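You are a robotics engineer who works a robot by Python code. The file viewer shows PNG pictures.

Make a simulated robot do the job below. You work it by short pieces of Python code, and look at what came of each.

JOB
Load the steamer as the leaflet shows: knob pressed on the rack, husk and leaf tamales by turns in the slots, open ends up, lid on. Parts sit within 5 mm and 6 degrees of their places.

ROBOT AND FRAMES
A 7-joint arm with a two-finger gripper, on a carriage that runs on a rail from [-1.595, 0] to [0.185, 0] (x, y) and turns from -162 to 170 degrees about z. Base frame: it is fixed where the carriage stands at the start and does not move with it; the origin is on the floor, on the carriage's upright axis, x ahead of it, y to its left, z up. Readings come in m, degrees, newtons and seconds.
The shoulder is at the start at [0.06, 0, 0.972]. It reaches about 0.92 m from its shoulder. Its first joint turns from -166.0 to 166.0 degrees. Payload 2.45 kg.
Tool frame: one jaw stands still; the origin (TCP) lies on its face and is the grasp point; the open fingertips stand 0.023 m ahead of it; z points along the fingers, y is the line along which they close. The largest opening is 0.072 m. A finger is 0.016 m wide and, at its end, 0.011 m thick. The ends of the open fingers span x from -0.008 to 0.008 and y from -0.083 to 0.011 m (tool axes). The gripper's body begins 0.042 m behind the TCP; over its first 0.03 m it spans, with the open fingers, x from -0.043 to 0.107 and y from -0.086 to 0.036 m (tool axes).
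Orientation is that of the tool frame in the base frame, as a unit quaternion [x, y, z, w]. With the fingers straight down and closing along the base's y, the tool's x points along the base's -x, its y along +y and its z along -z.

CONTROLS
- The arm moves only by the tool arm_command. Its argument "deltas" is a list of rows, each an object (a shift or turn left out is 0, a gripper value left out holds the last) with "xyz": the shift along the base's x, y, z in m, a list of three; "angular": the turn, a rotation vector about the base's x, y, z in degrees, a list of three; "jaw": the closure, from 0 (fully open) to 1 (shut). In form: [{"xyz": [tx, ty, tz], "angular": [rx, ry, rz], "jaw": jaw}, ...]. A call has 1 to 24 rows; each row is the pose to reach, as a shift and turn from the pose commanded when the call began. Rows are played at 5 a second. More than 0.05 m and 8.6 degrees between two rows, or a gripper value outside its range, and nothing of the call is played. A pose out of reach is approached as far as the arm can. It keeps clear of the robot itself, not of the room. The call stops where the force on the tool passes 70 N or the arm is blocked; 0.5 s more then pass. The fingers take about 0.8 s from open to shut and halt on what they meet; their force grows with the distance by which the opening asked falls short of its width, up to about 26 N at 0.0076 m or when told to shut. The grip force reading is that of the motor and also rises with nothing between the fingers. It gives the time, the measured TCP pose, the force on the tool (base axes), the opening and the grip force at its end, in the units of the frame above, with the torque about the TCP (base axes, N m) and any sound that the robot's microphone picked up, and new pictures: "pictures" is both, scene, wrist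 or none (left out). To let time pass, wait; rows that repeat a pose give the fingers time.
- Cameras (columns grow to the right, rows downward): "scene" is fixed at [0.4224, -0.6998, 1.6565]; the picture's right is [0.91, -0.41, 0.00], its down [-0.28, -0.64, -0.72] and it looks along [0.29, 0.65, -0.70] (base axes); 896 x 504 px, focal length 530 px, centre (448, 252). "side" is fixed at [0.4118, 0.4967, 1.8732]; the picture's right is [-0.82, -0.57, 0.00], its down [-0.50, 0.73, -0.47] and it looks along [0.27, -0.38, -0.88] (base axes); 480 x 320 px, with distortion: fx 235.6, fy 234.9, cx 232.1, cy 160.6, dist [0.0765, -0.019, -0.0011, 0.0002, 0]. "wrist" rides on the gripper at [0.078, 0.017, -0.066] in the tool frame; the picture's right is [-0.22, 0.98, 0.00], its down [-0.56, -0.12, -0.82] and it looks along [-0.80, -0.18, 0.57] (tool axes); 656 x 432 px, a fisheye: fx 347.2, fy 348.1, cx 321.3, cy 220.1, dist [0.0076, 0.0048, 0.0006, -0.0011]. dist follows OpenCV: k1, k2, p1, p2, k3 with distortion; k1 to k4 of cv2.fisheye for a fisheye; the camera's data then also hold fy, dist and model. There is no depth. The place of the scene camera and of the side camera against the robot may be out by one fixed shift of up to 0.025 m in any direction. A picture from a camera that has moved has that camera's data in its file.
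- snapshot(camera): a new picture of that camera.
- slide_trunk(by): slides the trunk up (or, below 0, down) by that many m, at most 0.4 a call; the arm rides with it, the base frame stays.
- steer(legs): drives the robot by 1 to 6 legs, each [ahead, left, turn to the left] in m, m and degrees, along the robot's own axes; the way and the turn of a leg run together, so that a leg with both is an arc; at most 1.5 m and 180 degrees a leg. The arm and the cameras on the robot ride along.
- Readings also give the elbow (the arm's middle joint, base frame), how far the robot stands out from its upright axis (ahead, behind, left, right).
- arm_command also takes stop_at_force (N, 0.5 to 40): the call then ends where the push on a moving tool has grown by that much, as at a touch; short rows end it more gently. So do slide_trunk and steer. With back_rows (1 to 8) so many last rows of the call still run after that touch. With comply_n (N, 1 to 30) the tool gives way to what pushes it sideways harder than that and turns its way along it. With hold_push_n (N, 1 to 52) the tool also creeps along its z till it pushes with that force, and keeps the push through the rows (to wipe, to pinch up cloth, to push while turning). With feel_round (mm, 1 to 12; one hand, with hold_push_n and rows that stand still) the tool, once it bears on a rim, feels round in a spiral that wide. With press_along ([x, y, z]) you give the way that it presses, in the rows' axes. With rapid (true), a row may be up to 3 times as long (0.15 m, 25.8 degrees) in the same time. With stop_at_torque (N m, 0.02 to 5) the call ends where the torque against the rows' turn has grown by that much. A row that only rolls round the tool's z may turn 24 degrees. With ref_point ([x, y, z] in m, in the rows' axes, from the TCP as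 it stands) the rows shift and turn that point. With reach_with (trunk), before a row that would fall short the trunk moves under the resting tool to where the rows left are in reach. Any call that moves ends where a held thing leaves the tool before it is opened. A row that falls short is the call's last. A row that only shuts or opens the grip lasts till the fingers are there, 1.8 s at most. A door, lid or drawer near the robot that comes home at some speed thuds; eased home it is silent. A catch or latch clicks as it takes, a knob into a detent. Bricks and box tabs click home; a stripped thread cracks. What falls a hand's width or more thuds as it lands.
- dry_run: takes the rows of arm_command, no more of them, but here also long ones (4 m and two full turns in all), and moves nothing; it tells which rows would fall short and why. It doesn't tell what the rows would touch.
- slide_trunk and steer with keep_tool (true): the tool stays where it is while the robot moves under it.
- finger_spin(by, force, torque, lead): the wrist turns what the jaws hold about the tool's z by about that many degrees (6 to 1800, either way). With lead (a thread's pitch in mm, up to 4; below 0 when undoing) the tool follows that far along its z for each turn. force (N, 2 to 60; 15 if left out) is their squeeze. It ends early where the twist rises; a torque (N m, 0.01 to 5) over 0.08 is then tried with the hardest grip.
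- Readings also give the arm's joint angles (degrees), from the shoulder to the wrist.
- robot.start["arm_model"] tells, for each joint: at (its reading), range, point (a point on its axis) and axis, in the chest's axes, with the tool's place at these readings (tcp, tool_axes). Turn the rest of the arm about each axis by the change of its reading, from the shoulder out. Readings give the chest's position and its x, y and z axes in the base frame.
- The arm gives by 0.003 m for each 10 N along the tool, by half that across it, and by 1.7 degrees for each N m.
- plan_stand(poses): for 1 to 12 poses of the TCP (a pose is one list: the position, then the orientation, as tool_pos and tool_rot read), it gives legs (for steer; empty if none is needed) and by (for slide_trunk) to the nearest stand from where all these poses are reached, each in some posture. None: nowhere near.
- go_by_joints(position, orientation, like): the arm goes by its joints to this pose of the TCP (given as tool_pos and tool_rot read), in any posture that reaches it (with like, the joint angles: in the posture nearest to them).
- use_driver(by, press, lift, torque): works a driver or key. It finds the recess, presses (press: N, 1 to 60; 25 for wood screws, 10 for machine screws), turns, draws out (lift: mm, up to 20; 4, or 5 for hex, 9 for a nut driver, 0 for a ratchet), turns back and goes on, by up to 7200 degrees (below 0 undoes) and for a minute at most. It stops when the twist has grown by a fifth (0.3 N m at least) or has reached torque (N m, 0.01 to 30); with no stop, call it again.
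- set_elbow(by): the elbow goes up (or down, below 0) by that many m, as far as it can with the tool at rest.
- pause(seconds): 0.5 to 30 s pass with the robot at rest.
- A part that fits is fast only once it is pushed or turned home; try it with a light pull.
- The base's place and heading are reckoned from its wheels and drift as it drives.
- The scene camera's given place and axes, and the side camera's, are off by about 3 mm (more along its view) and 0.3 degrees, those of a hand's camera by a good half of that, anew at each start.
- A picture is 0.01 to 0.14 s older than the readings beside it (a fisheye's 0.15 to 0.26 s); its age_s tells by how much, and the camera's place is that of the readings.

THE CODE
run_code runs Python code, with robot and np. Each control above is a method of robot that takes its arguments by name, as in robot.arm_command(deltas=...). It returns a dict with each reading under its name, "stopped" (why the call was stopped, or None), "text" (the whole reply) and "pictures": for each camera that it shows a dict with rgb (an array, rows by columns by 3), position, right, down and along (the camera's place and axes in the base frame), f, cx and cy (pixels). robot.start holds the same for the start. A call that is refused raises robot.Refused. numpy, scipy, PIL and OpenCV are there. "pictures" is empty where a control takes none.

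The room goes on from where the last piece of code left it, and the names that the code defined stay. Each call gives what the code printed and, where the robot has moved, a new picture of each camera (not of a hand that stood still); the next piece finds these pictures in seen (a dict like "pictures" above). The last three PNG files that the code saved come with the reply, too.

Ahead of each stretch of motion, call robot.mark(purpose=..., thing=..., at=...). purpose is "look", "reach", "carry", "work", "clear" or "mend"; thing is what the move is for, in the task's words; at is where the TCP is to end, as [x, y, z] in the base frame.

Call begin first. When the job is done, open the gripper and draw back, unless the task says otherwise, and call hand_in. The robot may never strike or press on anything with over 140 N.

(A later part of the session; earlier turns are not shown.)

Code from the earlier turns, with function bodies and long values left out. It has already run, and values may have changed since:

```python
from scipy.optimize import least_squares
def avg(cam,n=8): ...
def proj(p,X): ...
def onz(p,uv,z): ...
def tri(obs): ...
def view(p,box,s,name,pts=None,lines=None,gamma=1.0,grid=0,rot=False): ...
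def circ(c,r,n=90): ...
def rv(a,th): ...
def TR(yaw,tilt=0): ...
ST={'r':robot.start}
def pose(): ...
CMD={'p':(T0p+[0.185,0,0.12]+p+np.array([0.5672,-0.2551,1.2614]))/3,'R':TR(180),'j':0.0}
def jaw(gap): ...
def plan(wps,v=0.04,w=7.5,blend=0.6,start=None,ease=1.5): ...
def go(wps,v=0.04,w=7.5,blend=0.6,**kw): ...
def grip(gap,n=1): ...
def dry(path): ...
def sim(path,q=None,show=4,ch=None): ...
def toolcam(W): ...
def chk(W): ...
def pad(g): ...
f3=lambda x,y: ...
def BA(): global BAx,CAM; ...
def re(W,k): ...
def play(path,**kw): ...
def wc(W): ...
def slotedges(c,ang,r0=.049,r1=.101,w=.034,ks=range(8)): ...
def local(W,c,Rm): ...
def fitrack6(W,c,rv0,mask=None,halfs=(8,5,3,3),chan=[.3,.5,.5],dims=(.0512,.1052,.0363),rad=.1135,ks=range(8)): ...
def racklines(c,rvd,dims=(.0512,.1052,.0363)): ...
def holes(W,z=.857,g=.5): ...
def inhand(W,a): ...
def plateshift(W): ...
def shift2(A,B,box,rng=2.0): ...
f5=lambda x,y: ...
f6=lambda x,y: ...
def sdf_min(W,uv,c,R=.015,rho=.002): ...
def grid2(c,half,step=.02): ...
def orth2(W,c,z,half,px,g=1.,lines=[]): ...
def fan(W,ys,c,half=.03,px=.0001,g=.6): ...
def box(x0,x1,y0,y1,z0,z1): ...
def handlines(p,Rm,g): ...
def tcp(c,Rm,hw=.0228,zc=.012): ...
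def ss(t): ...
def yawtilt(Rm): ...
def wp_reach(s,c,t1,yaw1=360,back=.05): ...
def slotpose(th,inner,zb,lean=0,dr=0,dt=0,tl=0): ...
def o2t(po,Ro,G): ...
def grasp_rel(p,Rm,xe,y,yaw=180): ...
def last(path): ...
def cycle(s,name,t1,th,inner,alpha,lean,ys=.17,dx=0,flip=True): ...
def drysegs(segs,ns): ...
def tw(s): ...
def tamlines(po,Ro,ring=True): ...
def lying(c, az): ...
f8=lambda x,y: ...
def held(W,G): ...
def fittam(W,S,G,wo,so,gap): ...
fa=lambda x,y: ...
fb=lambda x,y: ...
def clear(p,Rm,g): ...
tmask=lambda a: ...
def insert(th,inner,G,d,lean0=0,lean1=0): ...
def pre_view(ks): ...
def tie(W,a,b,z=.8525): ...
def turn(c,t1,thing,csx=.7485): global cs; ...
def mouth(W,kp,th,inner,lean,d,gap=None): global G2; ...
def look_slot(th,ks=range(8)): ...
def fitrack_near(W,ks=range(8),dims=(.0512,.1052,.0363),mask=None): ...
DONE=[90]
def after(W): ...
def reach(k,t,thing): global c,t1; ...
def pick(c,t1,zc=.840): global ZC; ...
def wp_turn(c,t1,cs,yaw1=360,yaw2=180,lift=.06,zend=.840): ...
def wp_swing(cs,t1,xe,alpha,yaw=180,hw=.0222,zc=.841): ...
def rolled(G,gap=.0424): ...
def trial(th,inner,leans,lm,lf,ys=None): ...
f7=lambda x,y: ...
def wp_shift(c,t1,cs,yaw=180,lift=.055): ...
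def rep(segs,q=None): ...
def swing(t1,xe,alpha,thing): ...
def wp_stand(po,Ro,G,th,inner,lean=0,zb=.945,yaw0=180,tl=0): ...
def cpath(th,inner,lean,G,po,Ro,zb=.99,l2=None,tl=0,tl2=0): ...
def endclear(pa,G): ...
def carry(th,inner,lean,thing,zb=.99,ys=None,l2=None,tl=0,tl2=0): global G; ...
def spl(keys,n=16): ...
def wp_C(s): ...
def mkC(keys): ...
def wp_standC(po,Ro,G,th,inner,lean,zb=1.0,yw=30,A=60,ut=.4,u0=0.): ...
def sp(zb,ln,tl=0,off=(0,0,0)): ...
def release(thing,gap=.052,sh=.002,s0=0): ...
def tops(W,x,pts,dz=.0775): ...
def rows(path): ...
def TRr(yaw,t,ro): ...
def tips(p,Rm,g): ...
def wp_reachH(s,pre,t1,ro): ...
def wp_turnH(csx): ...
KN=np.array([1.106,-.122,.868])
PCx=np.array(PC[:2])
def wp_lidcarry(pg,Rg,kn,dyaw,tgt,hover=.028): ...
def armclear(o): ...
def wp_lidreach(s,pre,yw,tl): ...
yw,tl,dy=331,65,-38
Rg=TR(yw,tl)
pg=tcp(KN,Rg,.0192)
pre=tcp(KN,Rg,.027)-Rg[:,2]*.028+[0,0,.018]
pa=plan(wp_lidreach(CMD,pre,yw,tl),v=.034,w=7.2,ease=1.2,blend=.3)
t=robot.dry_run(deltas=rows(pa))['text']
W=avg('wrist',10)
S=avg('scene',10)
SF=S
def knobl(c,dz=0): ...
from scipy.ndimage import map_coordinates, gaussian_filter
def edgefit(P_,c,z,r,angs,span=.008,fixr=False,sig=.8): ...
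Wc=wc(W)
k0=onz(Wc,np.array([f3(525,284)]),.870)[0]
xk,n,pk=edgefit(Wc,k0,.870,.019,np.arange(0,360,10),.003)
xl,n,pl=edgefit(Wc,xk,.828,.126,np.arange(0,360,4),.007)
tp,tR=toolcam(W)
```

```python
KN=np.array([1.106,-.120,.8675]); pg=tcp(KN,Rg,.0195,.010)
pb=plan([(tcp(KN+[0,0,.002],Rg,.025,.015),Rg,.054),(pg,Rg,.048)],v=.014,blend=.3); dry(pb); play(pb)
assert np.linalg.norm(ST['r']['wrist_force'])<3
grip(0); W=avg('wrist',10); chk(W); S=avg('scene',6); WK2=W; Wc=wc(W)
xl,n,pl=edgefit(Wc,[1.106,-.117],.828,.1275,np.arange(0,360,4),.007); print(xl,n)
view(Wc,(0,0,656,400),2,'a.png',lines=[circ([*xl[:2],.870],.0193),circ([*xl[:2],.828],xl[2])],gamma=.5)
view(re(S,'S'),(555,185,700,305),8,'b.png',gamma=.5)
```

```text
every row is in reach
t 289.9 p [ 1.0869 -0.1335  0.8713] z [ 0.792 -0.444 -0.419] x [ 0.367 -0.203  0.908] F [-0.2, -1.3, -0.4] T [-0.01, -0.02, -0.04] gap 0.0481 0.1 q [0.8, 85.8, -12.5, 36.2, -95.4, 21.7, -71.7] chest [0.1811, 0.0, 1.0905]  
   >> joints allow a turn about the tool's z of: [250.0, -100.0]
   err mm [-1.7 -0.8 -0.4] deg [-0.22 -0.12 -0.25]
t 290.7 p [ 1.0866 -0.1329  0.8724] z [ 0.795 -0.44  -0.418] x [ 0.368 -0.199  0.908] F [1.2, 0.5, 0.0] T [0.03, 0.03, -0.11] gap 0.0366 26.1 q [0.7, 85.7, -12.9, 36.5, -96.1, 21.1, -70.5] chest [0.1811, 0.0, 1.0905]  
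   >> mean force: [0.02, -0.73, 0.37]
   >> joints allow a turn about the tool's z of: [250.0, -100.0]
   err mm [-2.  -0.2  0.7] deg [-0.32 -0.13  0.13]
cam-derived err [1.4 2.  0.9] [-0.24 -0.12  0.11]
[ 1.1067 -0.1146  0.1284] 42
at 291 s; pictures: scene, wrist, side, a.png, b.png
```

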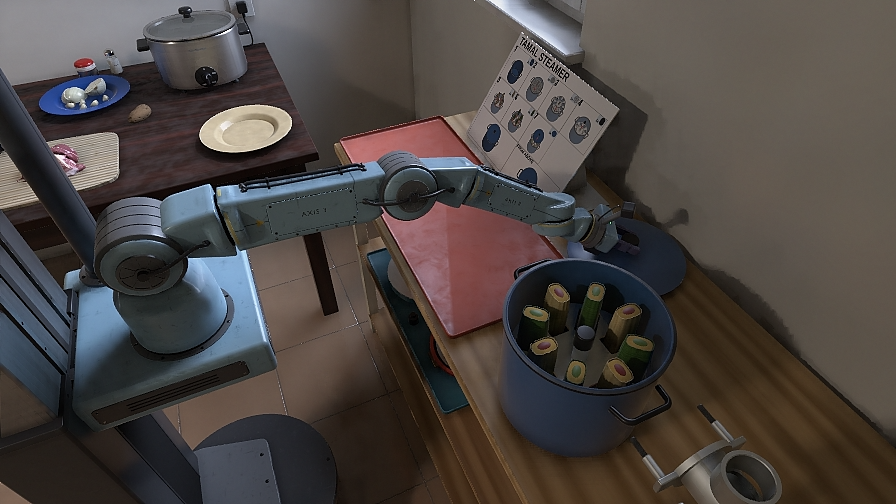

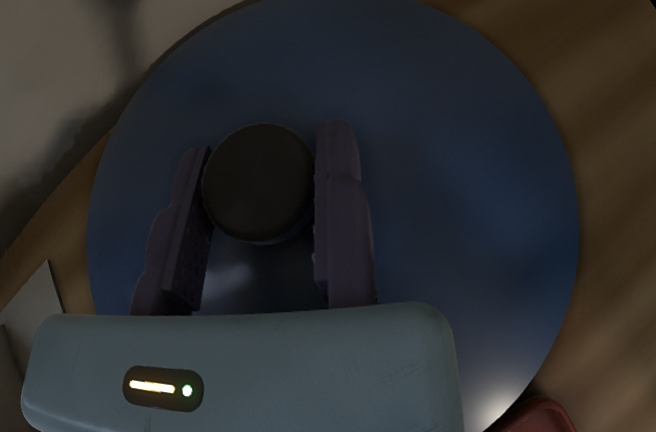

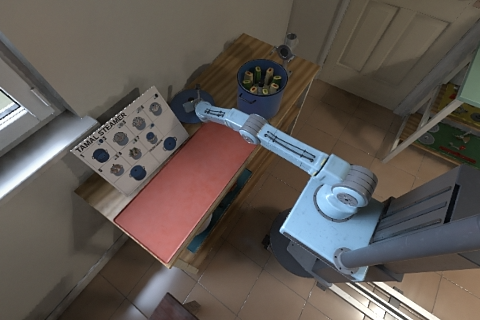

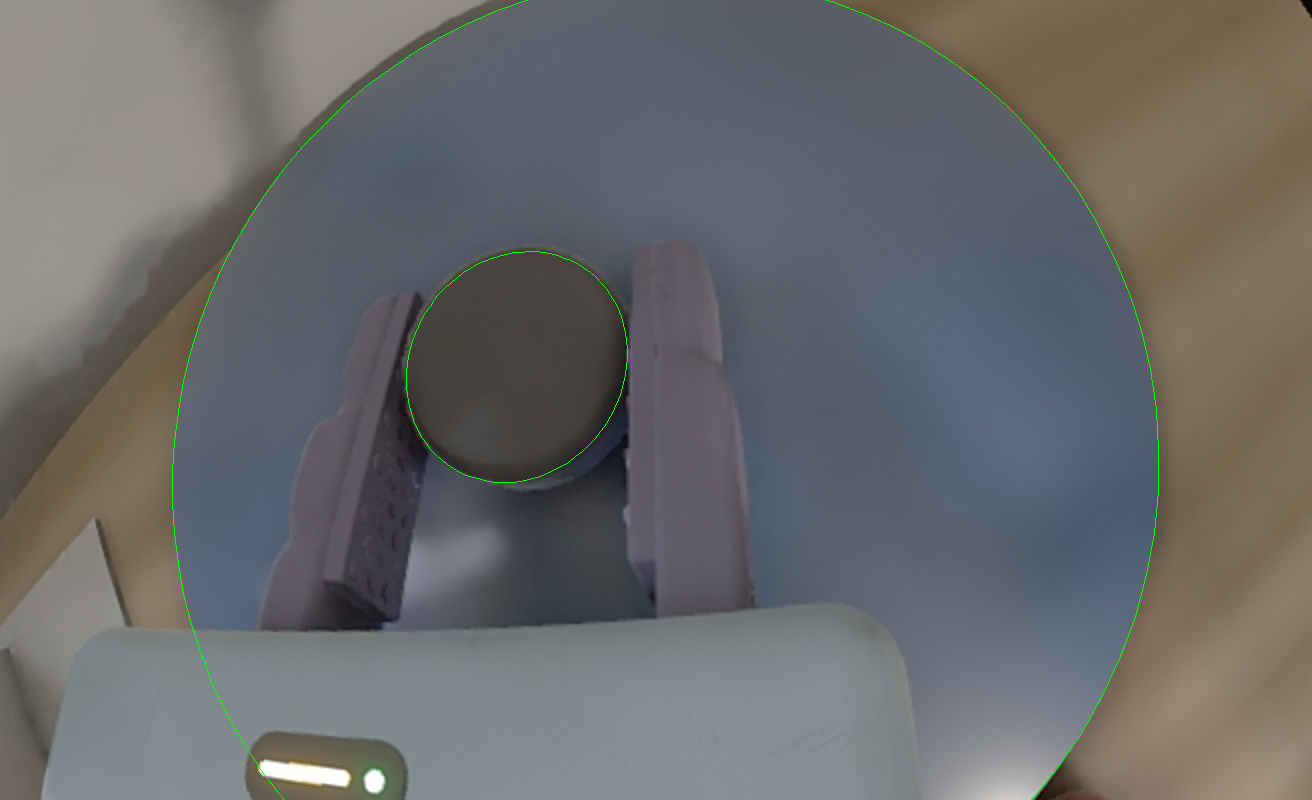

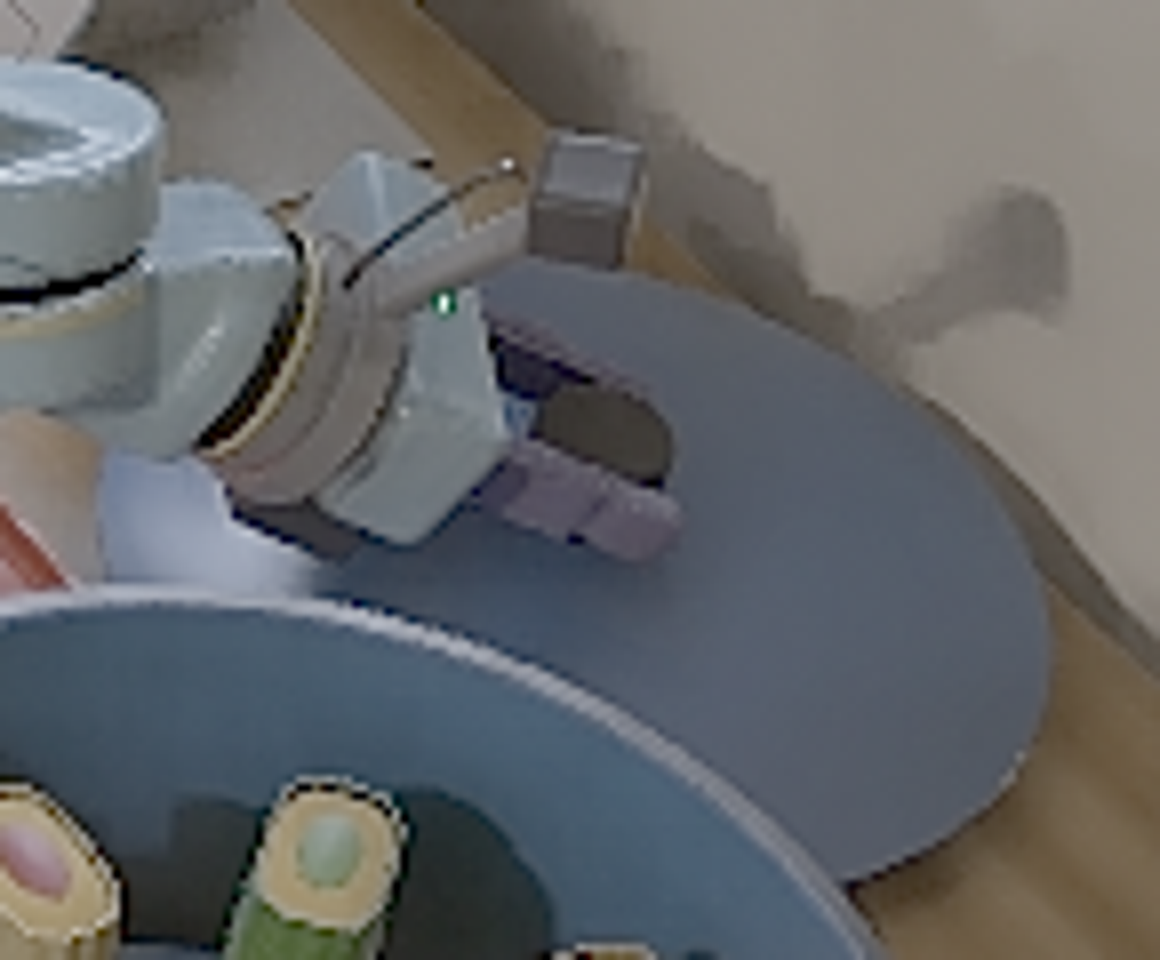

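```python
kn=np.array([1.105,-.119,.8675]); pg=CMD['p'].copy(); offL=pg-kn; tgt=np.array([.8095,-.347]); dirn=(kn[:2]-tgt)/np.linalg.norm(kn[:2]-tgt)
zk=lambda zb: zb+.0475   # knob height for a height of the lid's lowest point
def lidpose(xy,zb,dyaw):
    Q=rv([0,0,1],np.radians(dyaw)); return (np.r_[xy,zk(zb)]+Q@offL,Q@Rg)
K=spl([[*kn[:2],.82,0,0],[1.104,-.1195,.85,0,0],[1.08,-.128,.95,dy*.15,0],[1.04,-.15,1.035,dy*.35,0],[.975,-.21,1.066,dy*.6,0],[*(tgt+dirn*.07),1.05,dy,0]],24)
pc=plan([lidpose(k[:2],k[2],k[3]) for k in K],v=.024,w=5,blend=.2,ease=2.5); rep([pc])
for k in K[::2]: print(k[:3].round(3),'gap to pot',round(np.linalg.norm(k[:2]-tgt)-.255,3),'to handle',round(np.linalg.norm(k[:2]-[.86,-.17])-.128,3))
t=robot.dry_run(deltas=rows(pc))['text']; assert t.startswith('every') and len(pc)<=24
robot.mark(purpose='carry',thing='lid',at=[float(a) for a in lidpose(tgt,1.015,dy)[0]])
play(pc); W=avg('wrist',12); chk(W); S=avg('scene',8); D=avg('side',8); WK3=W; Wc=wc(W)
cL=tgt+dirn*.07; LL=[circ([*cL,1.058],.1275),circ([*cL,1.10],.0193),circ([*tgt,1.0216],.126),circ([*tgt,1.0216],.118)]
view(Wc,(0,0,656,432),2,'a.png',lines=LL,gamma=.5)
view(re(S,'S'),(480,190,720,420),5,'b.png',lines=LL,gamma=.5)
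```

```text
23 end [  0.  43. -24.  92. -97.  37. -62.] min [ 38. -97.  20. -83.] max [ 92. -87.  37. -62.] err 0.0 step 3.0
[ 1.105 -0.119  0.84 ] gap to pot 0.118 to handle 0.122
[ 1.1   -0.121  0.878] gap to pot 0.114 to handle 0.117
[ 1.091 -0.124  0.916] gap to pot 0.104 to handle 0.107
[ 1.079 -0.128  0.953] gap to pot 0.092 to handle 0.095
[ 1.065 -0.135  0.992] gap to pot 0.077 to handle 0.08
[ 1.047 -0.145  1.026] gap to pot 0.057 to handle 0.061
[ 1.025 -0.162  1.047] gap to pot 0.03 to handle 0.038
[ 0.997 -0.189  1.062] gap to pot -0.009 to handle 0.011
[ 0.969 -0.216  1.066] gap to pot -0.049 to handle -0.01
[ 0.94  -0.241  1.065] gap to pot -0.087 to handle -0.021
[ 0.91  -0.266  1.063] gap to pot -0.126 to handle -0.019
[ 0.88  -0.292  1.056] gap to pot -0.165 to handle -0.005
t 295.8 p [ 0.8417 -0.3035  1.1016] z [ 0.359 -0.832 -0.422] x [ 0.166 -0.389  0.906] F [0.9, -0.2, -4.2] T [0.02, 0.07, -0.02] gap 0.0366 25.6 q [-0.3, 43.4, -25.4, 92.3, -96.0, 36.5, -61.6] chest [0.1817, -0.0004, 1.0897]  
   >> joints allow a turn about the tool's z of: [240.0, -110.0]
   err mm [-1.9  1.4 -0.1] deg [ 0.02 -0.07  0.27]
cam-derived err [-0.9  2.2  0.2] [-0.08 -0.11  0.15]
at 296 s; pictures: scene, wrist, side, a.png, b.png
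```

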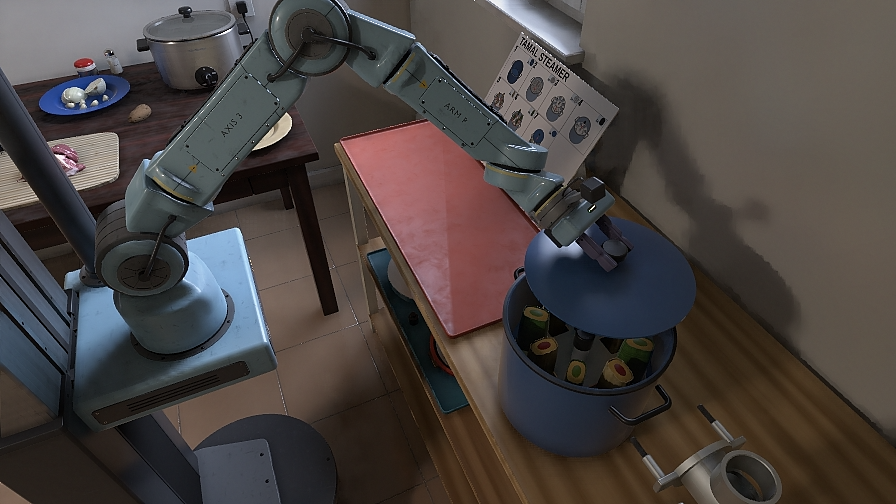

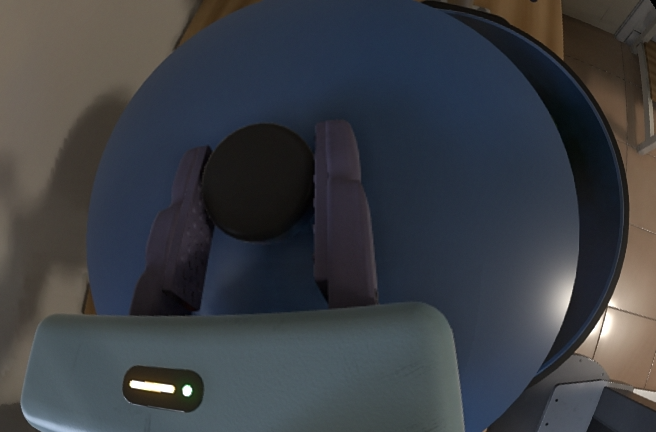

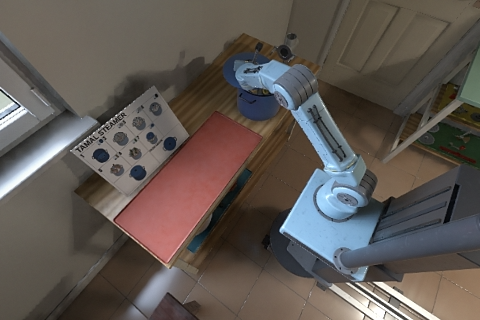

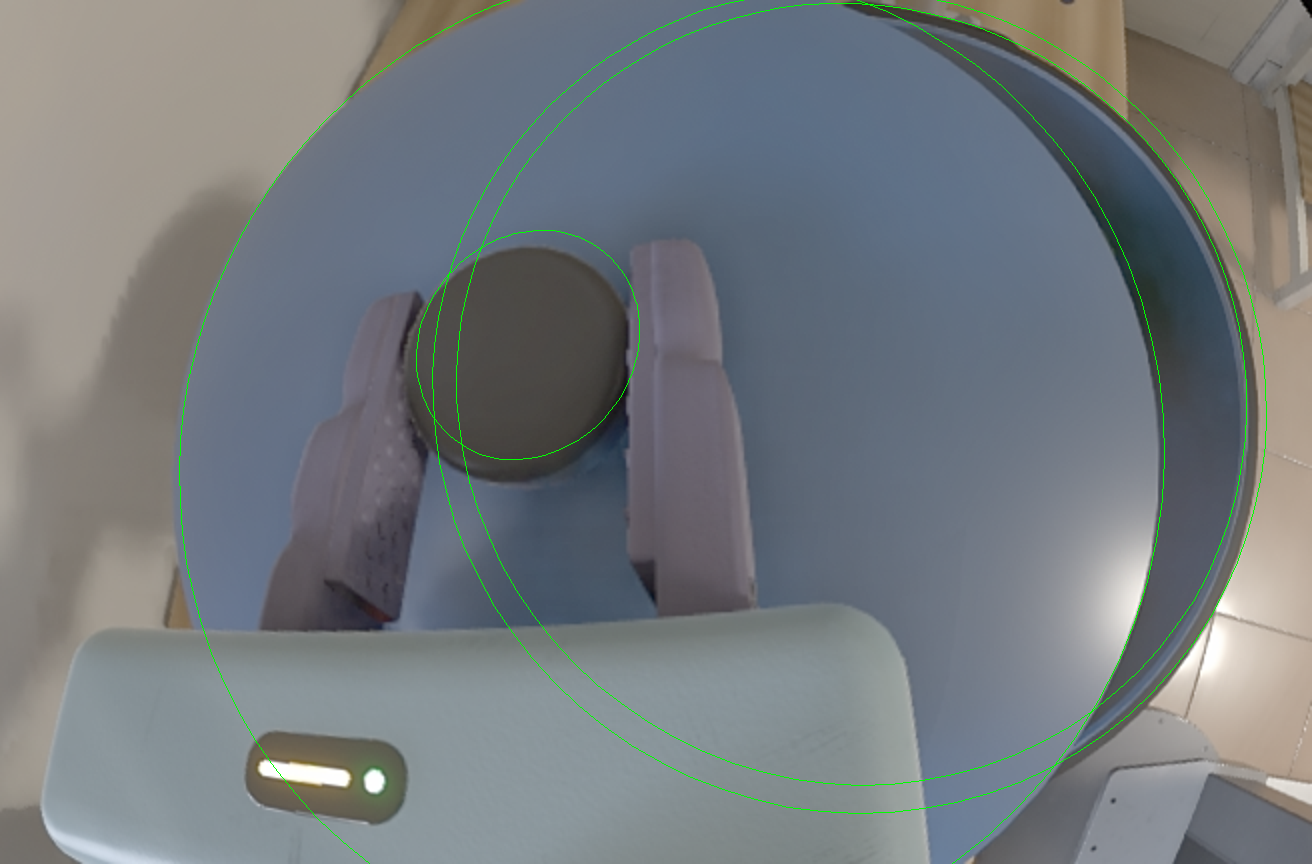

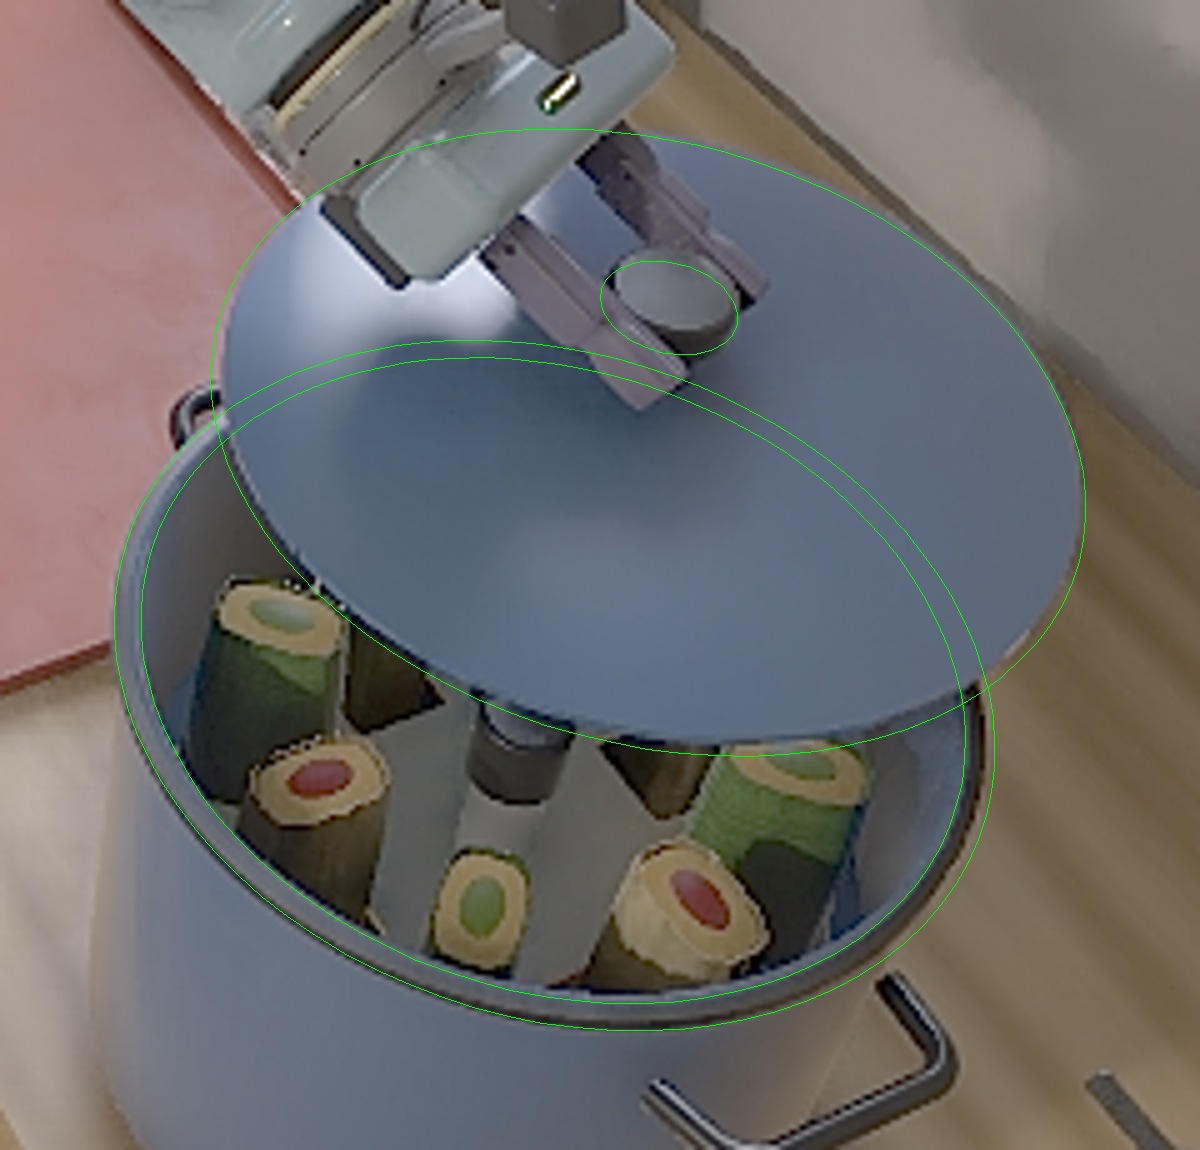

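```python
Sc=re(S,'S')
lw,n1,p1=edgefit(Wc,cL+[.001,.003],1.060,.1265,np.arange(0,360,3),.005); 
pw,n2,p2=edgefit(Wc,tgt+[.0,.004],1.020,.126,np.arange(130,290,2),.003)
ls,n3,p3=edgefit(Sc,cL+[.002,.002],1.060,.126,np.arange(-215,60,3),.005,sig=.6)
ps,n4,p4=edgefit(re(SF,'S'),PCx,1.020,.126,np.arange(0,360,3),.003,sig=.6)
print('wrist lid',lw,n1,'pot',pw,n2,'move',pw[:2]-lw[:2]); print('scene lid',ls,n3,'pot',ps,n4,'move',ps[:2]-ls[:2]); print('nominal',tgt-cL)
for r_ in (.124,.125,.126): print(r_,edgefit(Wc,pw[:2]+np.array([-.87,-.5])*(pw[2]-r_),1.020,r_,np.arange(130,290,2),.0025,fixr=True)[:2])
# lid tilt in the grip against the picture on the table
def loc(Wx,c,z):
    x,n,p=edgefit(wc(Wx),c,z,.1265,np.arange(0,360,3),.005); tp,tR=toolcam(Wx); return (tR.T@(np.r_[x[:2],z]-tp)).round(4),x[2].round(4)
print(loc(WK2,[1.1057,-.115],.8307),loc(WK3,lw,1.060))
view(Wc,(300,0,656,432),3,'a.png',lines=[circ([*lw[:2],1.06],lw[2]),circ([*pw[:2],1.02],pw[2])],gamma=.5)
view(Sc,(490,205,710,410),6,'b.png',lines=[circ([*ls[:2],1.06],ls[2]),circ([*ps[:2],1.02],ps[2])],gamma=.5)
```

```text
wrist lid [ 0.8652 -0.2995  0.1262] 63 pot [ 0.8116 -0.3405  0.1266] 41 move [-0.0537 -0.041 ]
scene lid [ 0.8651 -0.3019  0.126 ] 16 pot [ 0.8093 -0.3446  0.1253] 96 move [-0.0558 -0.0427]
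nominal [-0.0554 -0.0428]
0.124 (array([ 0.8088, -0.3402,  0.124 ]), 61)
0.125 (array([ 0.8099, -0.3399,  0.125 ]), 65)
0.126 (array([ 0.811 , -0.3397,  0.126 ]), 66)
(array([-0.0354, -0.0216,  0.0231]), 0.126) (array([-0.0356, -0.0219,  0.0229]), 0.1262)
at 296 s; pictures: a.png, b.png
```

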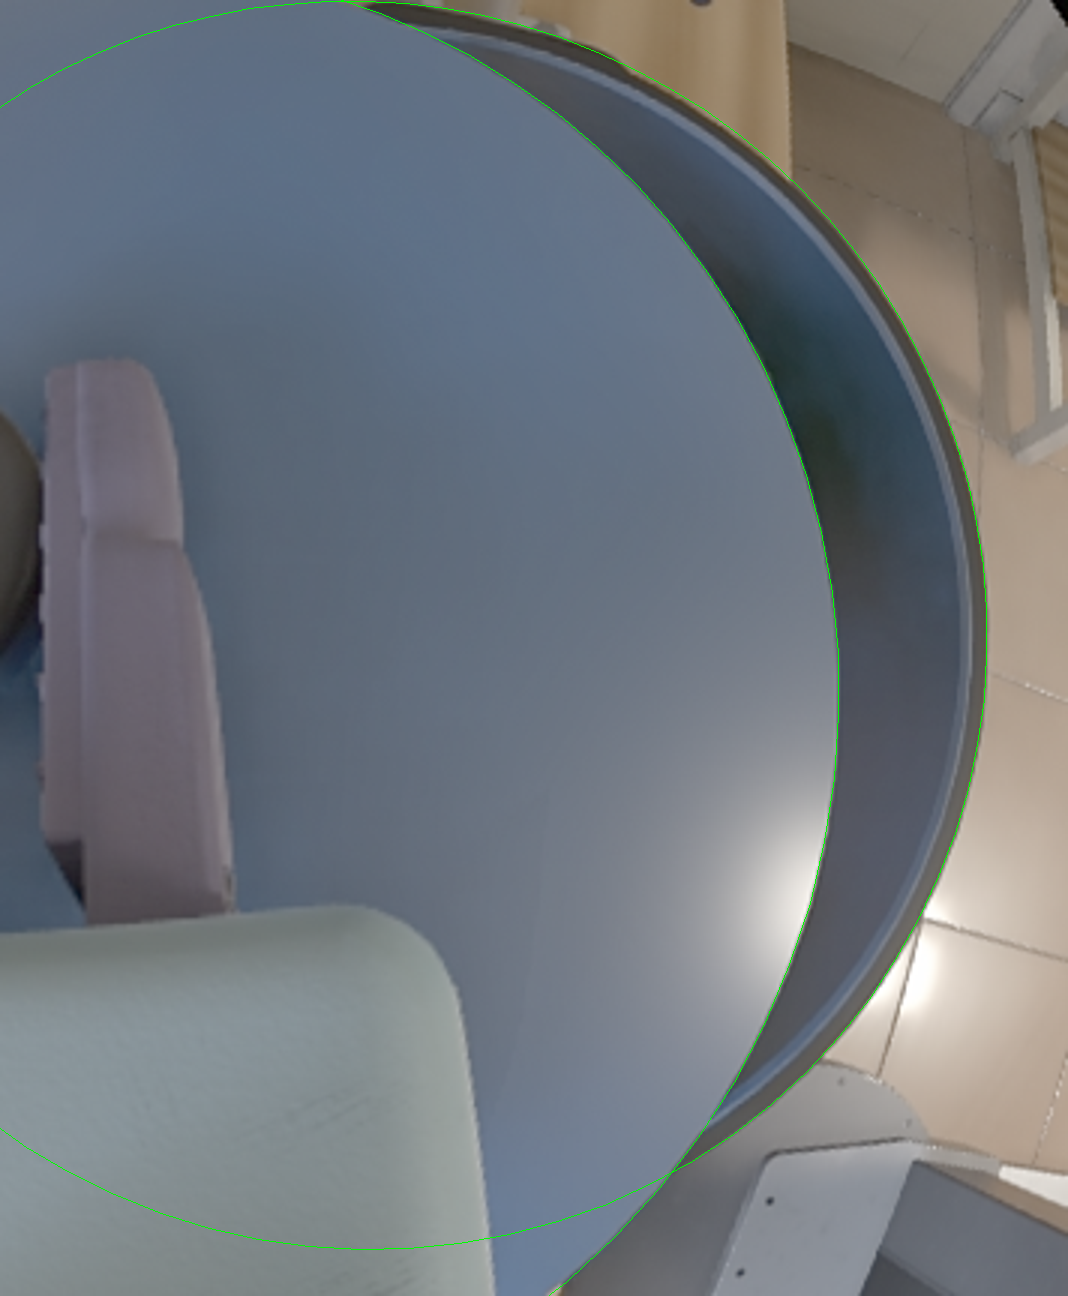

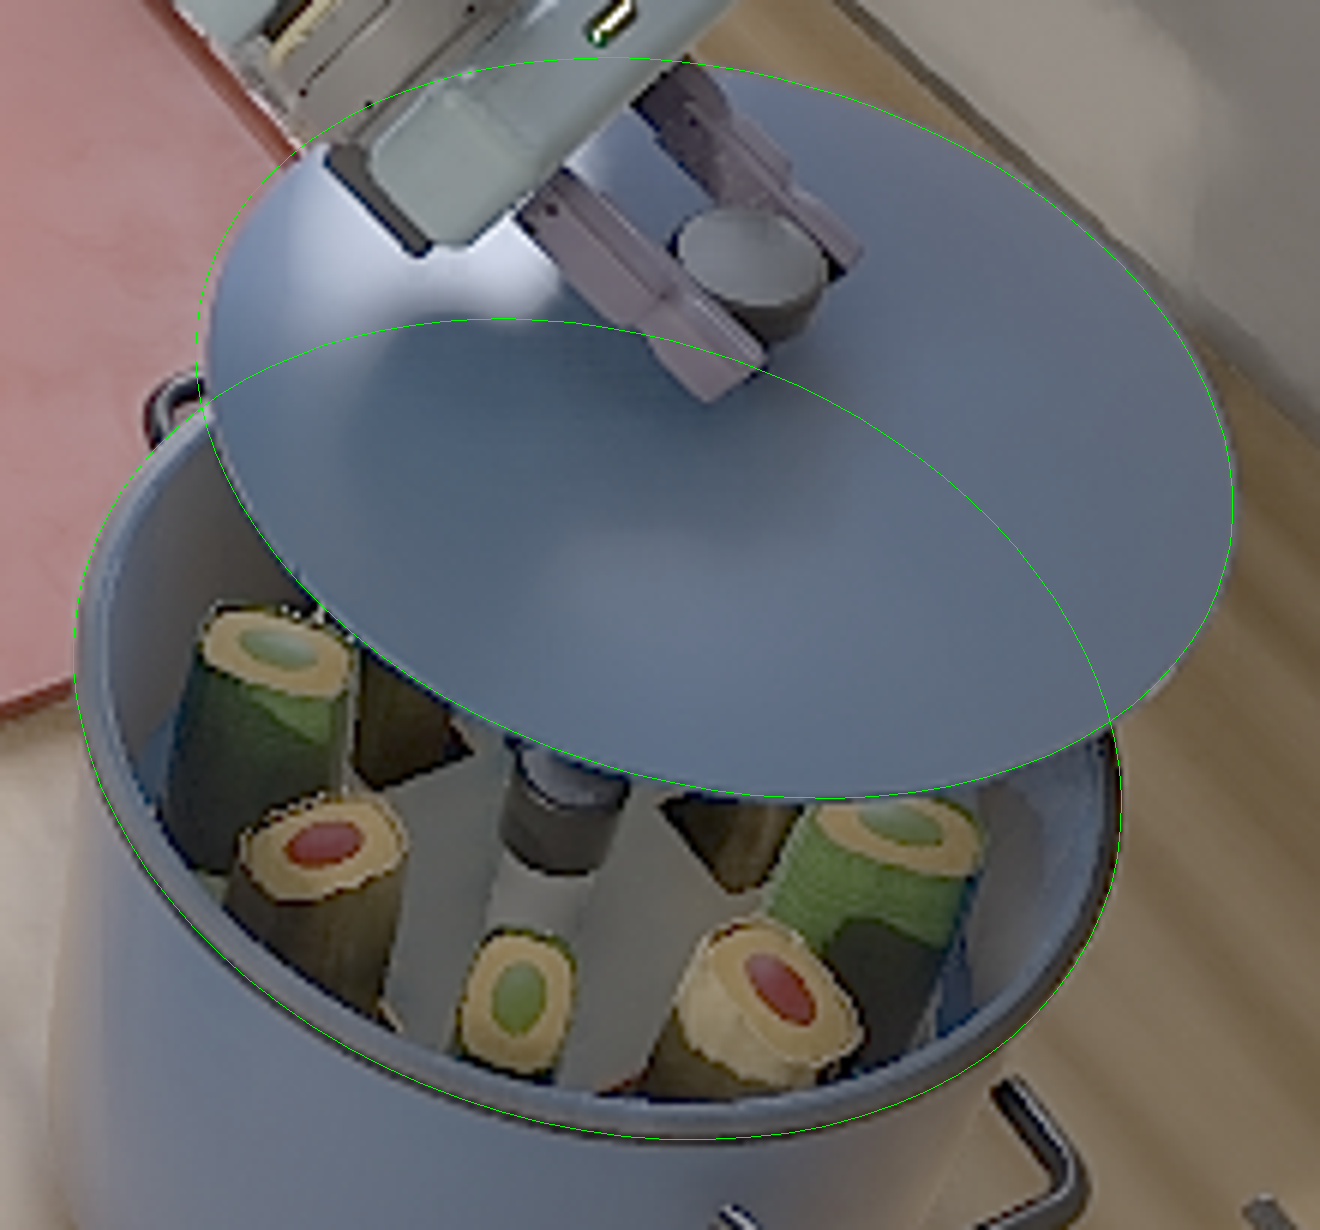

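```python
cf=cL+[-.0552,-.0412]
go([lidpose(cf+dirn*.012,1.040,dy),lidpose(cf,1.030,dy)],v=.02,blend=.3)
assert ST['r']['wrist_force'][2]<-2
r=go([lidpose(cf,1.005,dy)],v=.003,stop_at_force=3.5)
print('zb',pose()[0][2]-offL[2]-.0475, 'cmd',CMD['p'][2]-offL[2]-.0475)
W=avg('wrist',10); chk(W); S=avg('scene',10); D=avg('side',10); WK4=W
print(loc(WK4,cf+[0,.004],pose()[0][2]-offL[2]-.0475+.010))
view(re(S,'S'),(490,235,700,420),6,'b.png',lines=[circ([*ps[:2],1.02],ps[2])],gamma=.5)
view(re(D,'D'),(225,45,300,125),12,'a.png',gamma=.5)
```

```text
t 297.4 p [ 0.7869 -0.3464  1.0792] z [ 0.357 -0.832 -0.424] x [ 0.166 -0.391  0.906] F [-0.2, -0.8, -4.4] T [0.03, 0.12, 0.01] gap 0.0366 25.7 q [2.9, 41.8, -28.0, 102.0, -115.4, 32.4, -40.8] chest [0.1817, -0.0003, 1.0897]  
   >> joints allow a turn about the tool's z of: [270.0, -210.0]
   err mm [-1.5 -0.3 -2.5] deg [ 0.13 -0.03  0.16]
t 299.7 p [ 0.7874 -0.3476  1.0638] z [ 0.356 -0.834 -0.421] x [ 0.167 -0.386  0.907] F [0.2, 0.5, -3.3] T [-0.06, 0.15, 0.03] gap 0.0366 26.1 q [3.3, 43.4, -27.3, 102.4, -118.5, 33.5, -37.4] chest [0.1817, -0.0003, 1.0897] STOP stopped in row 9: the force on the tool changed by as much as was asked; the commanded pose now lies on the row's line, as far along as the tool got
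   >> joints allow a turn about the tool's z of: [270.0, -210.0]
   >> stopped in row 9: the force on the tool changed by as much as was asked; the commanded pose now lies on the row's line, as far along as the tool got
zb 1.012073817382593 cmd 1.0125738173825929
cam-derived err [-0.7  1.1 -0.3] [-0.24  0.14  0.13]
(array([-0.0355, -0.0215,  0.0231]), 0.126)
at 300 s; pictures: scene, wrist, side, b.png, a.png
```

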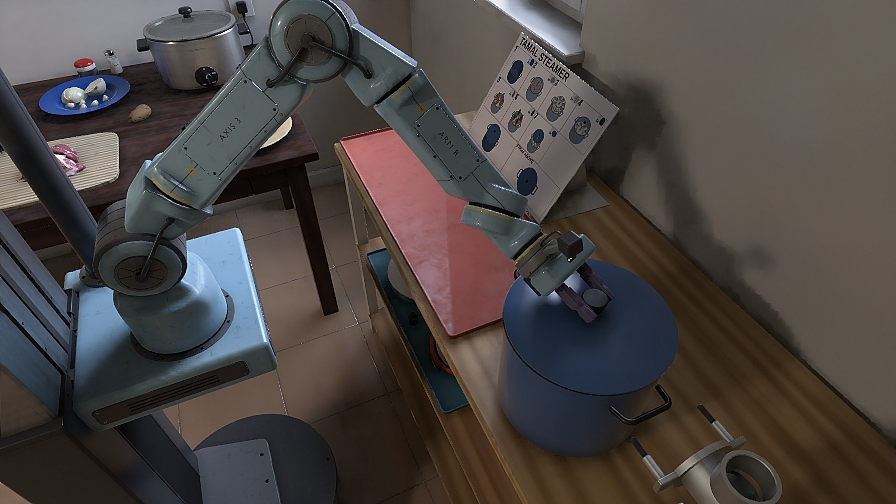

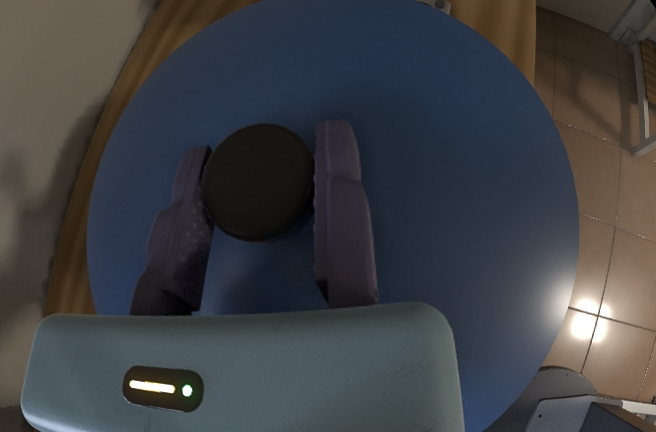

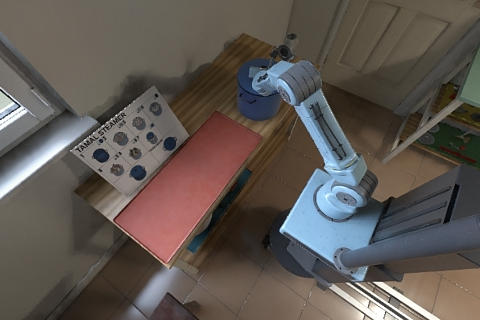

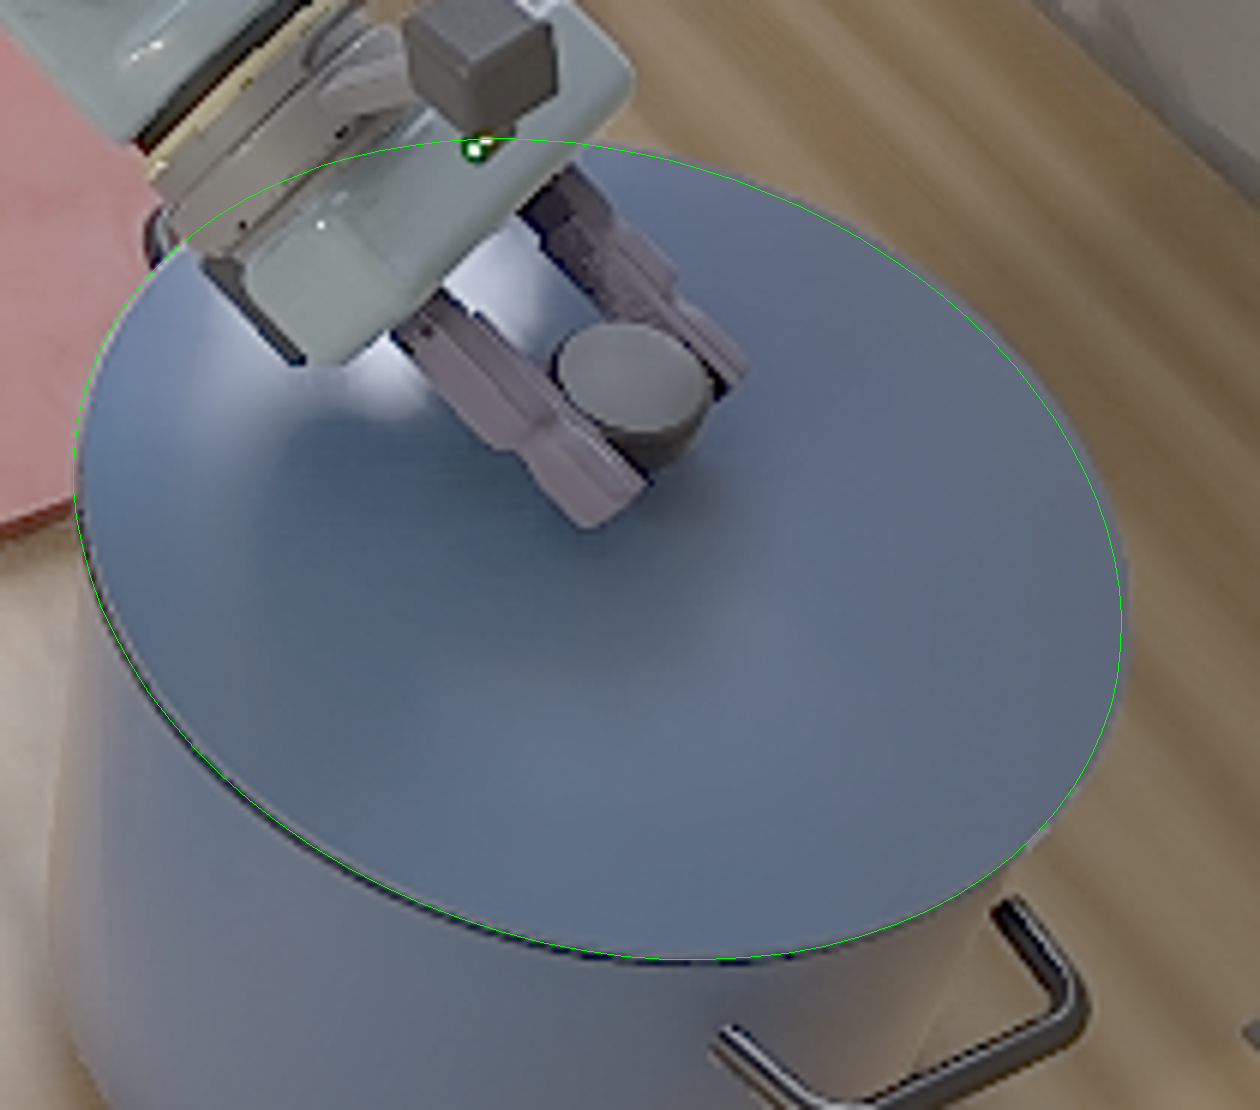

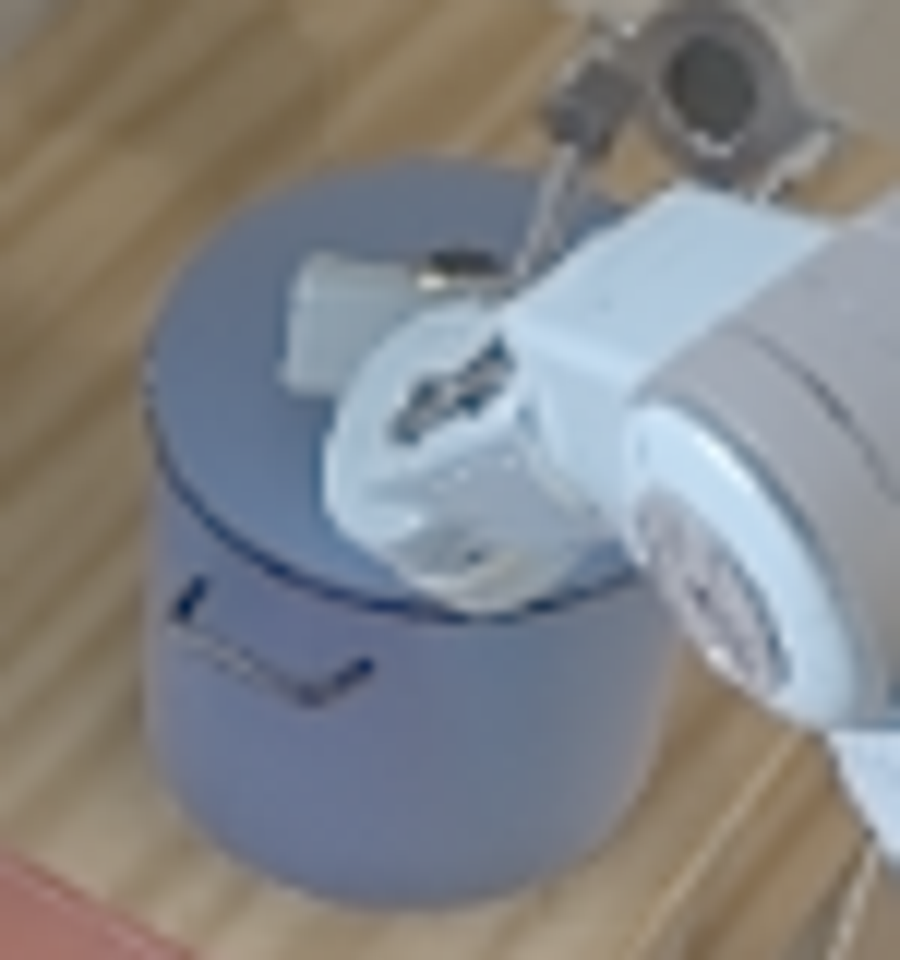

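```python
robot.mark(purpose='work',thing='lid',at=[float(a) for a in CMD['p']+[0,0,-.002]])
p1=CMD['p']+[0,0,-.002]
r=play([(p1,CMD['R'],1.)])
print('zb',pose()[0][2]-offL[2]-.0475)
W=avg('wrist',6); print(loc(W,cf+[0,.004],pose()[0][2]-offL[2]-.0475+.010))
Rr=CMD['R']; p0=CMD['p'].copy()
pr=plan([(p0+Rr[:,1]*.005+[0,0,.004],),(p0+Rr[:,1]*.007-Rr[:,2]*.012+[0,0,.04],),(np.array([.76,-.20,1.19]),TR(290,50))],v=.03,w=6,blend=.25); rep([pr]); dry(pr)
```

```text
t 300.0 p [ 0.7875 -0.3475  1.0637] z [ 0.357 -0.836 -0.417] x [ 0.166 -0.383  0.909] F [0.3, -2.1, 1.7] T [0.0, 0.18, 0.13] gap 0.0366 25.5 q [3.3, 43.5, -27.3, 102.4, -118.4, 33.5, -37.4] chest [0.1814, -0.0002, 1.0898]  
   >> joints allow a turn about the tool's z of: [270.0, -210.0]
   err mm [-0.9 -1.4  1.4] deg [-0.36 -0.01  0.18]
zb 1.011973817382593
(array([-0.0354, -0.0214,  0.0232]), 0.1259)
   9 end [ -3.  22. -16. 103. -72.  51. -94.] min [ 103. -119.   32.  -94.] max [105. -72.  51. -37.] err 0.0 step 10.0
every row is in reach
at 300 s; pictures: scene, wrist, side
```

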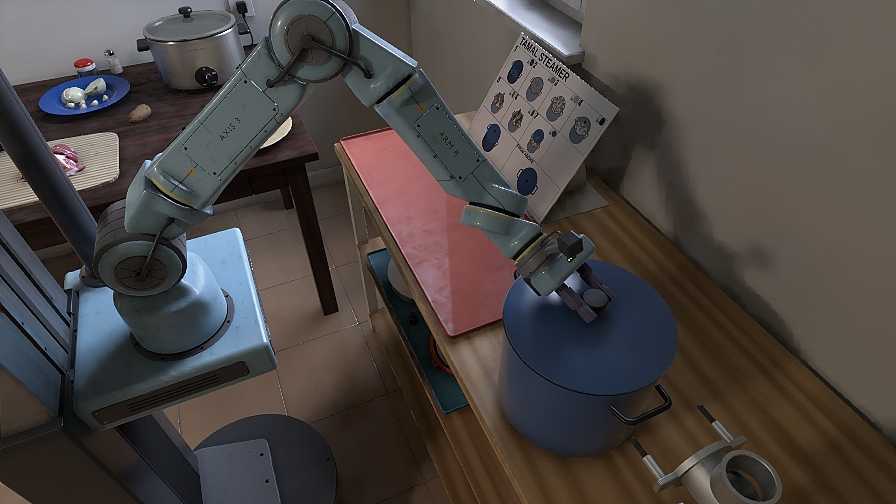

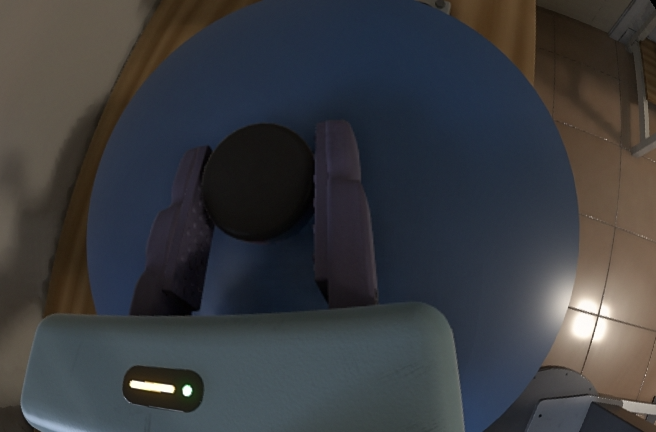

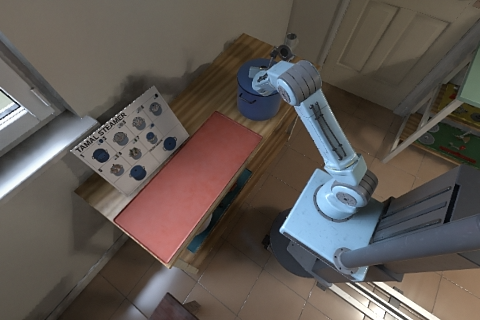

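```python
pe=np.array([.76,-.21,1.19])
robot.mark(purpose='clear',thing='lid',at=[float(a) for a in pe])
play([(p0+[0,0,.0008],Rr,jaw(.056))])
go([(p0+Rr[:,1]*.005+[0,0,.004],),(p0+Rr[:,1]*.007-Rr[:,2]*.012+[0,0,.04],None,.072),(pe,TR(290,55))],v=.028,w=6,blend=.2)
W=avg('wrist',10); chk(W); S=avg('scene',12); D=avg('side',12); WK5=W
Sc=re(S,'S')
view(Sc,(490,235,700,465),5,'b.png',lines=[circ([*ps[:2],1.02],ps[2]),circ([*ps[:2],.870+.192],.0193)],gamma=.5)
view(re(D,'D'),(225,45,300,125),12,'a.png',gamma=.5)
view(wc(W),(0,0,656,330),2,'c.png',gamma=.5)
```

```text
t 301.0 p [ 0.7873 -0.3473  1.0637] z [ 0.355 -0.836 -0.419] x [ 0.166 -0.385  0.908] F [-1.8, -0.9, 1.3] T [-0.07, 0.01, -0.03] gap 0.0557 0.0 q [3.2, 43.5, -27.4, 102.4, -118.3, 33.6, -37.5] chest [0.1814, -0.0002, 1.0898]  
   >> joints allow a turn about the tool's z of: [270.0, -210.0]
   err mm [-1.1 -1.2  0.6] deg [-0.25  0.04  0.06]
t 303.3 p [ 0.7585 -0.2093  1.1895] z [ 0.286 -0.77  -0.571] x [ 0.201 -0.534  0.821] F [-0.3, 0.3, 0.1] T [0.03, -0.01, 0.02] gap 0.0718 0.1 q [-8.9, 23.1, -22.8, 104.5, -77.5, 48.2, -86.4] chest [0.1816, -0.0003, 1.0897]  
   >> joints allow a turn about the tool's z of: [360.0, -80.0]
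   err mm [-1.5  0.7 -0.5] deg [-0.24  0.04  0.44]
cam-derived err [-1.3  1.3 -1.7] [-0.41  0.16  0.29]
at 303 s; pictures: scene, wrist, side, b.png, a.png, c.png
```

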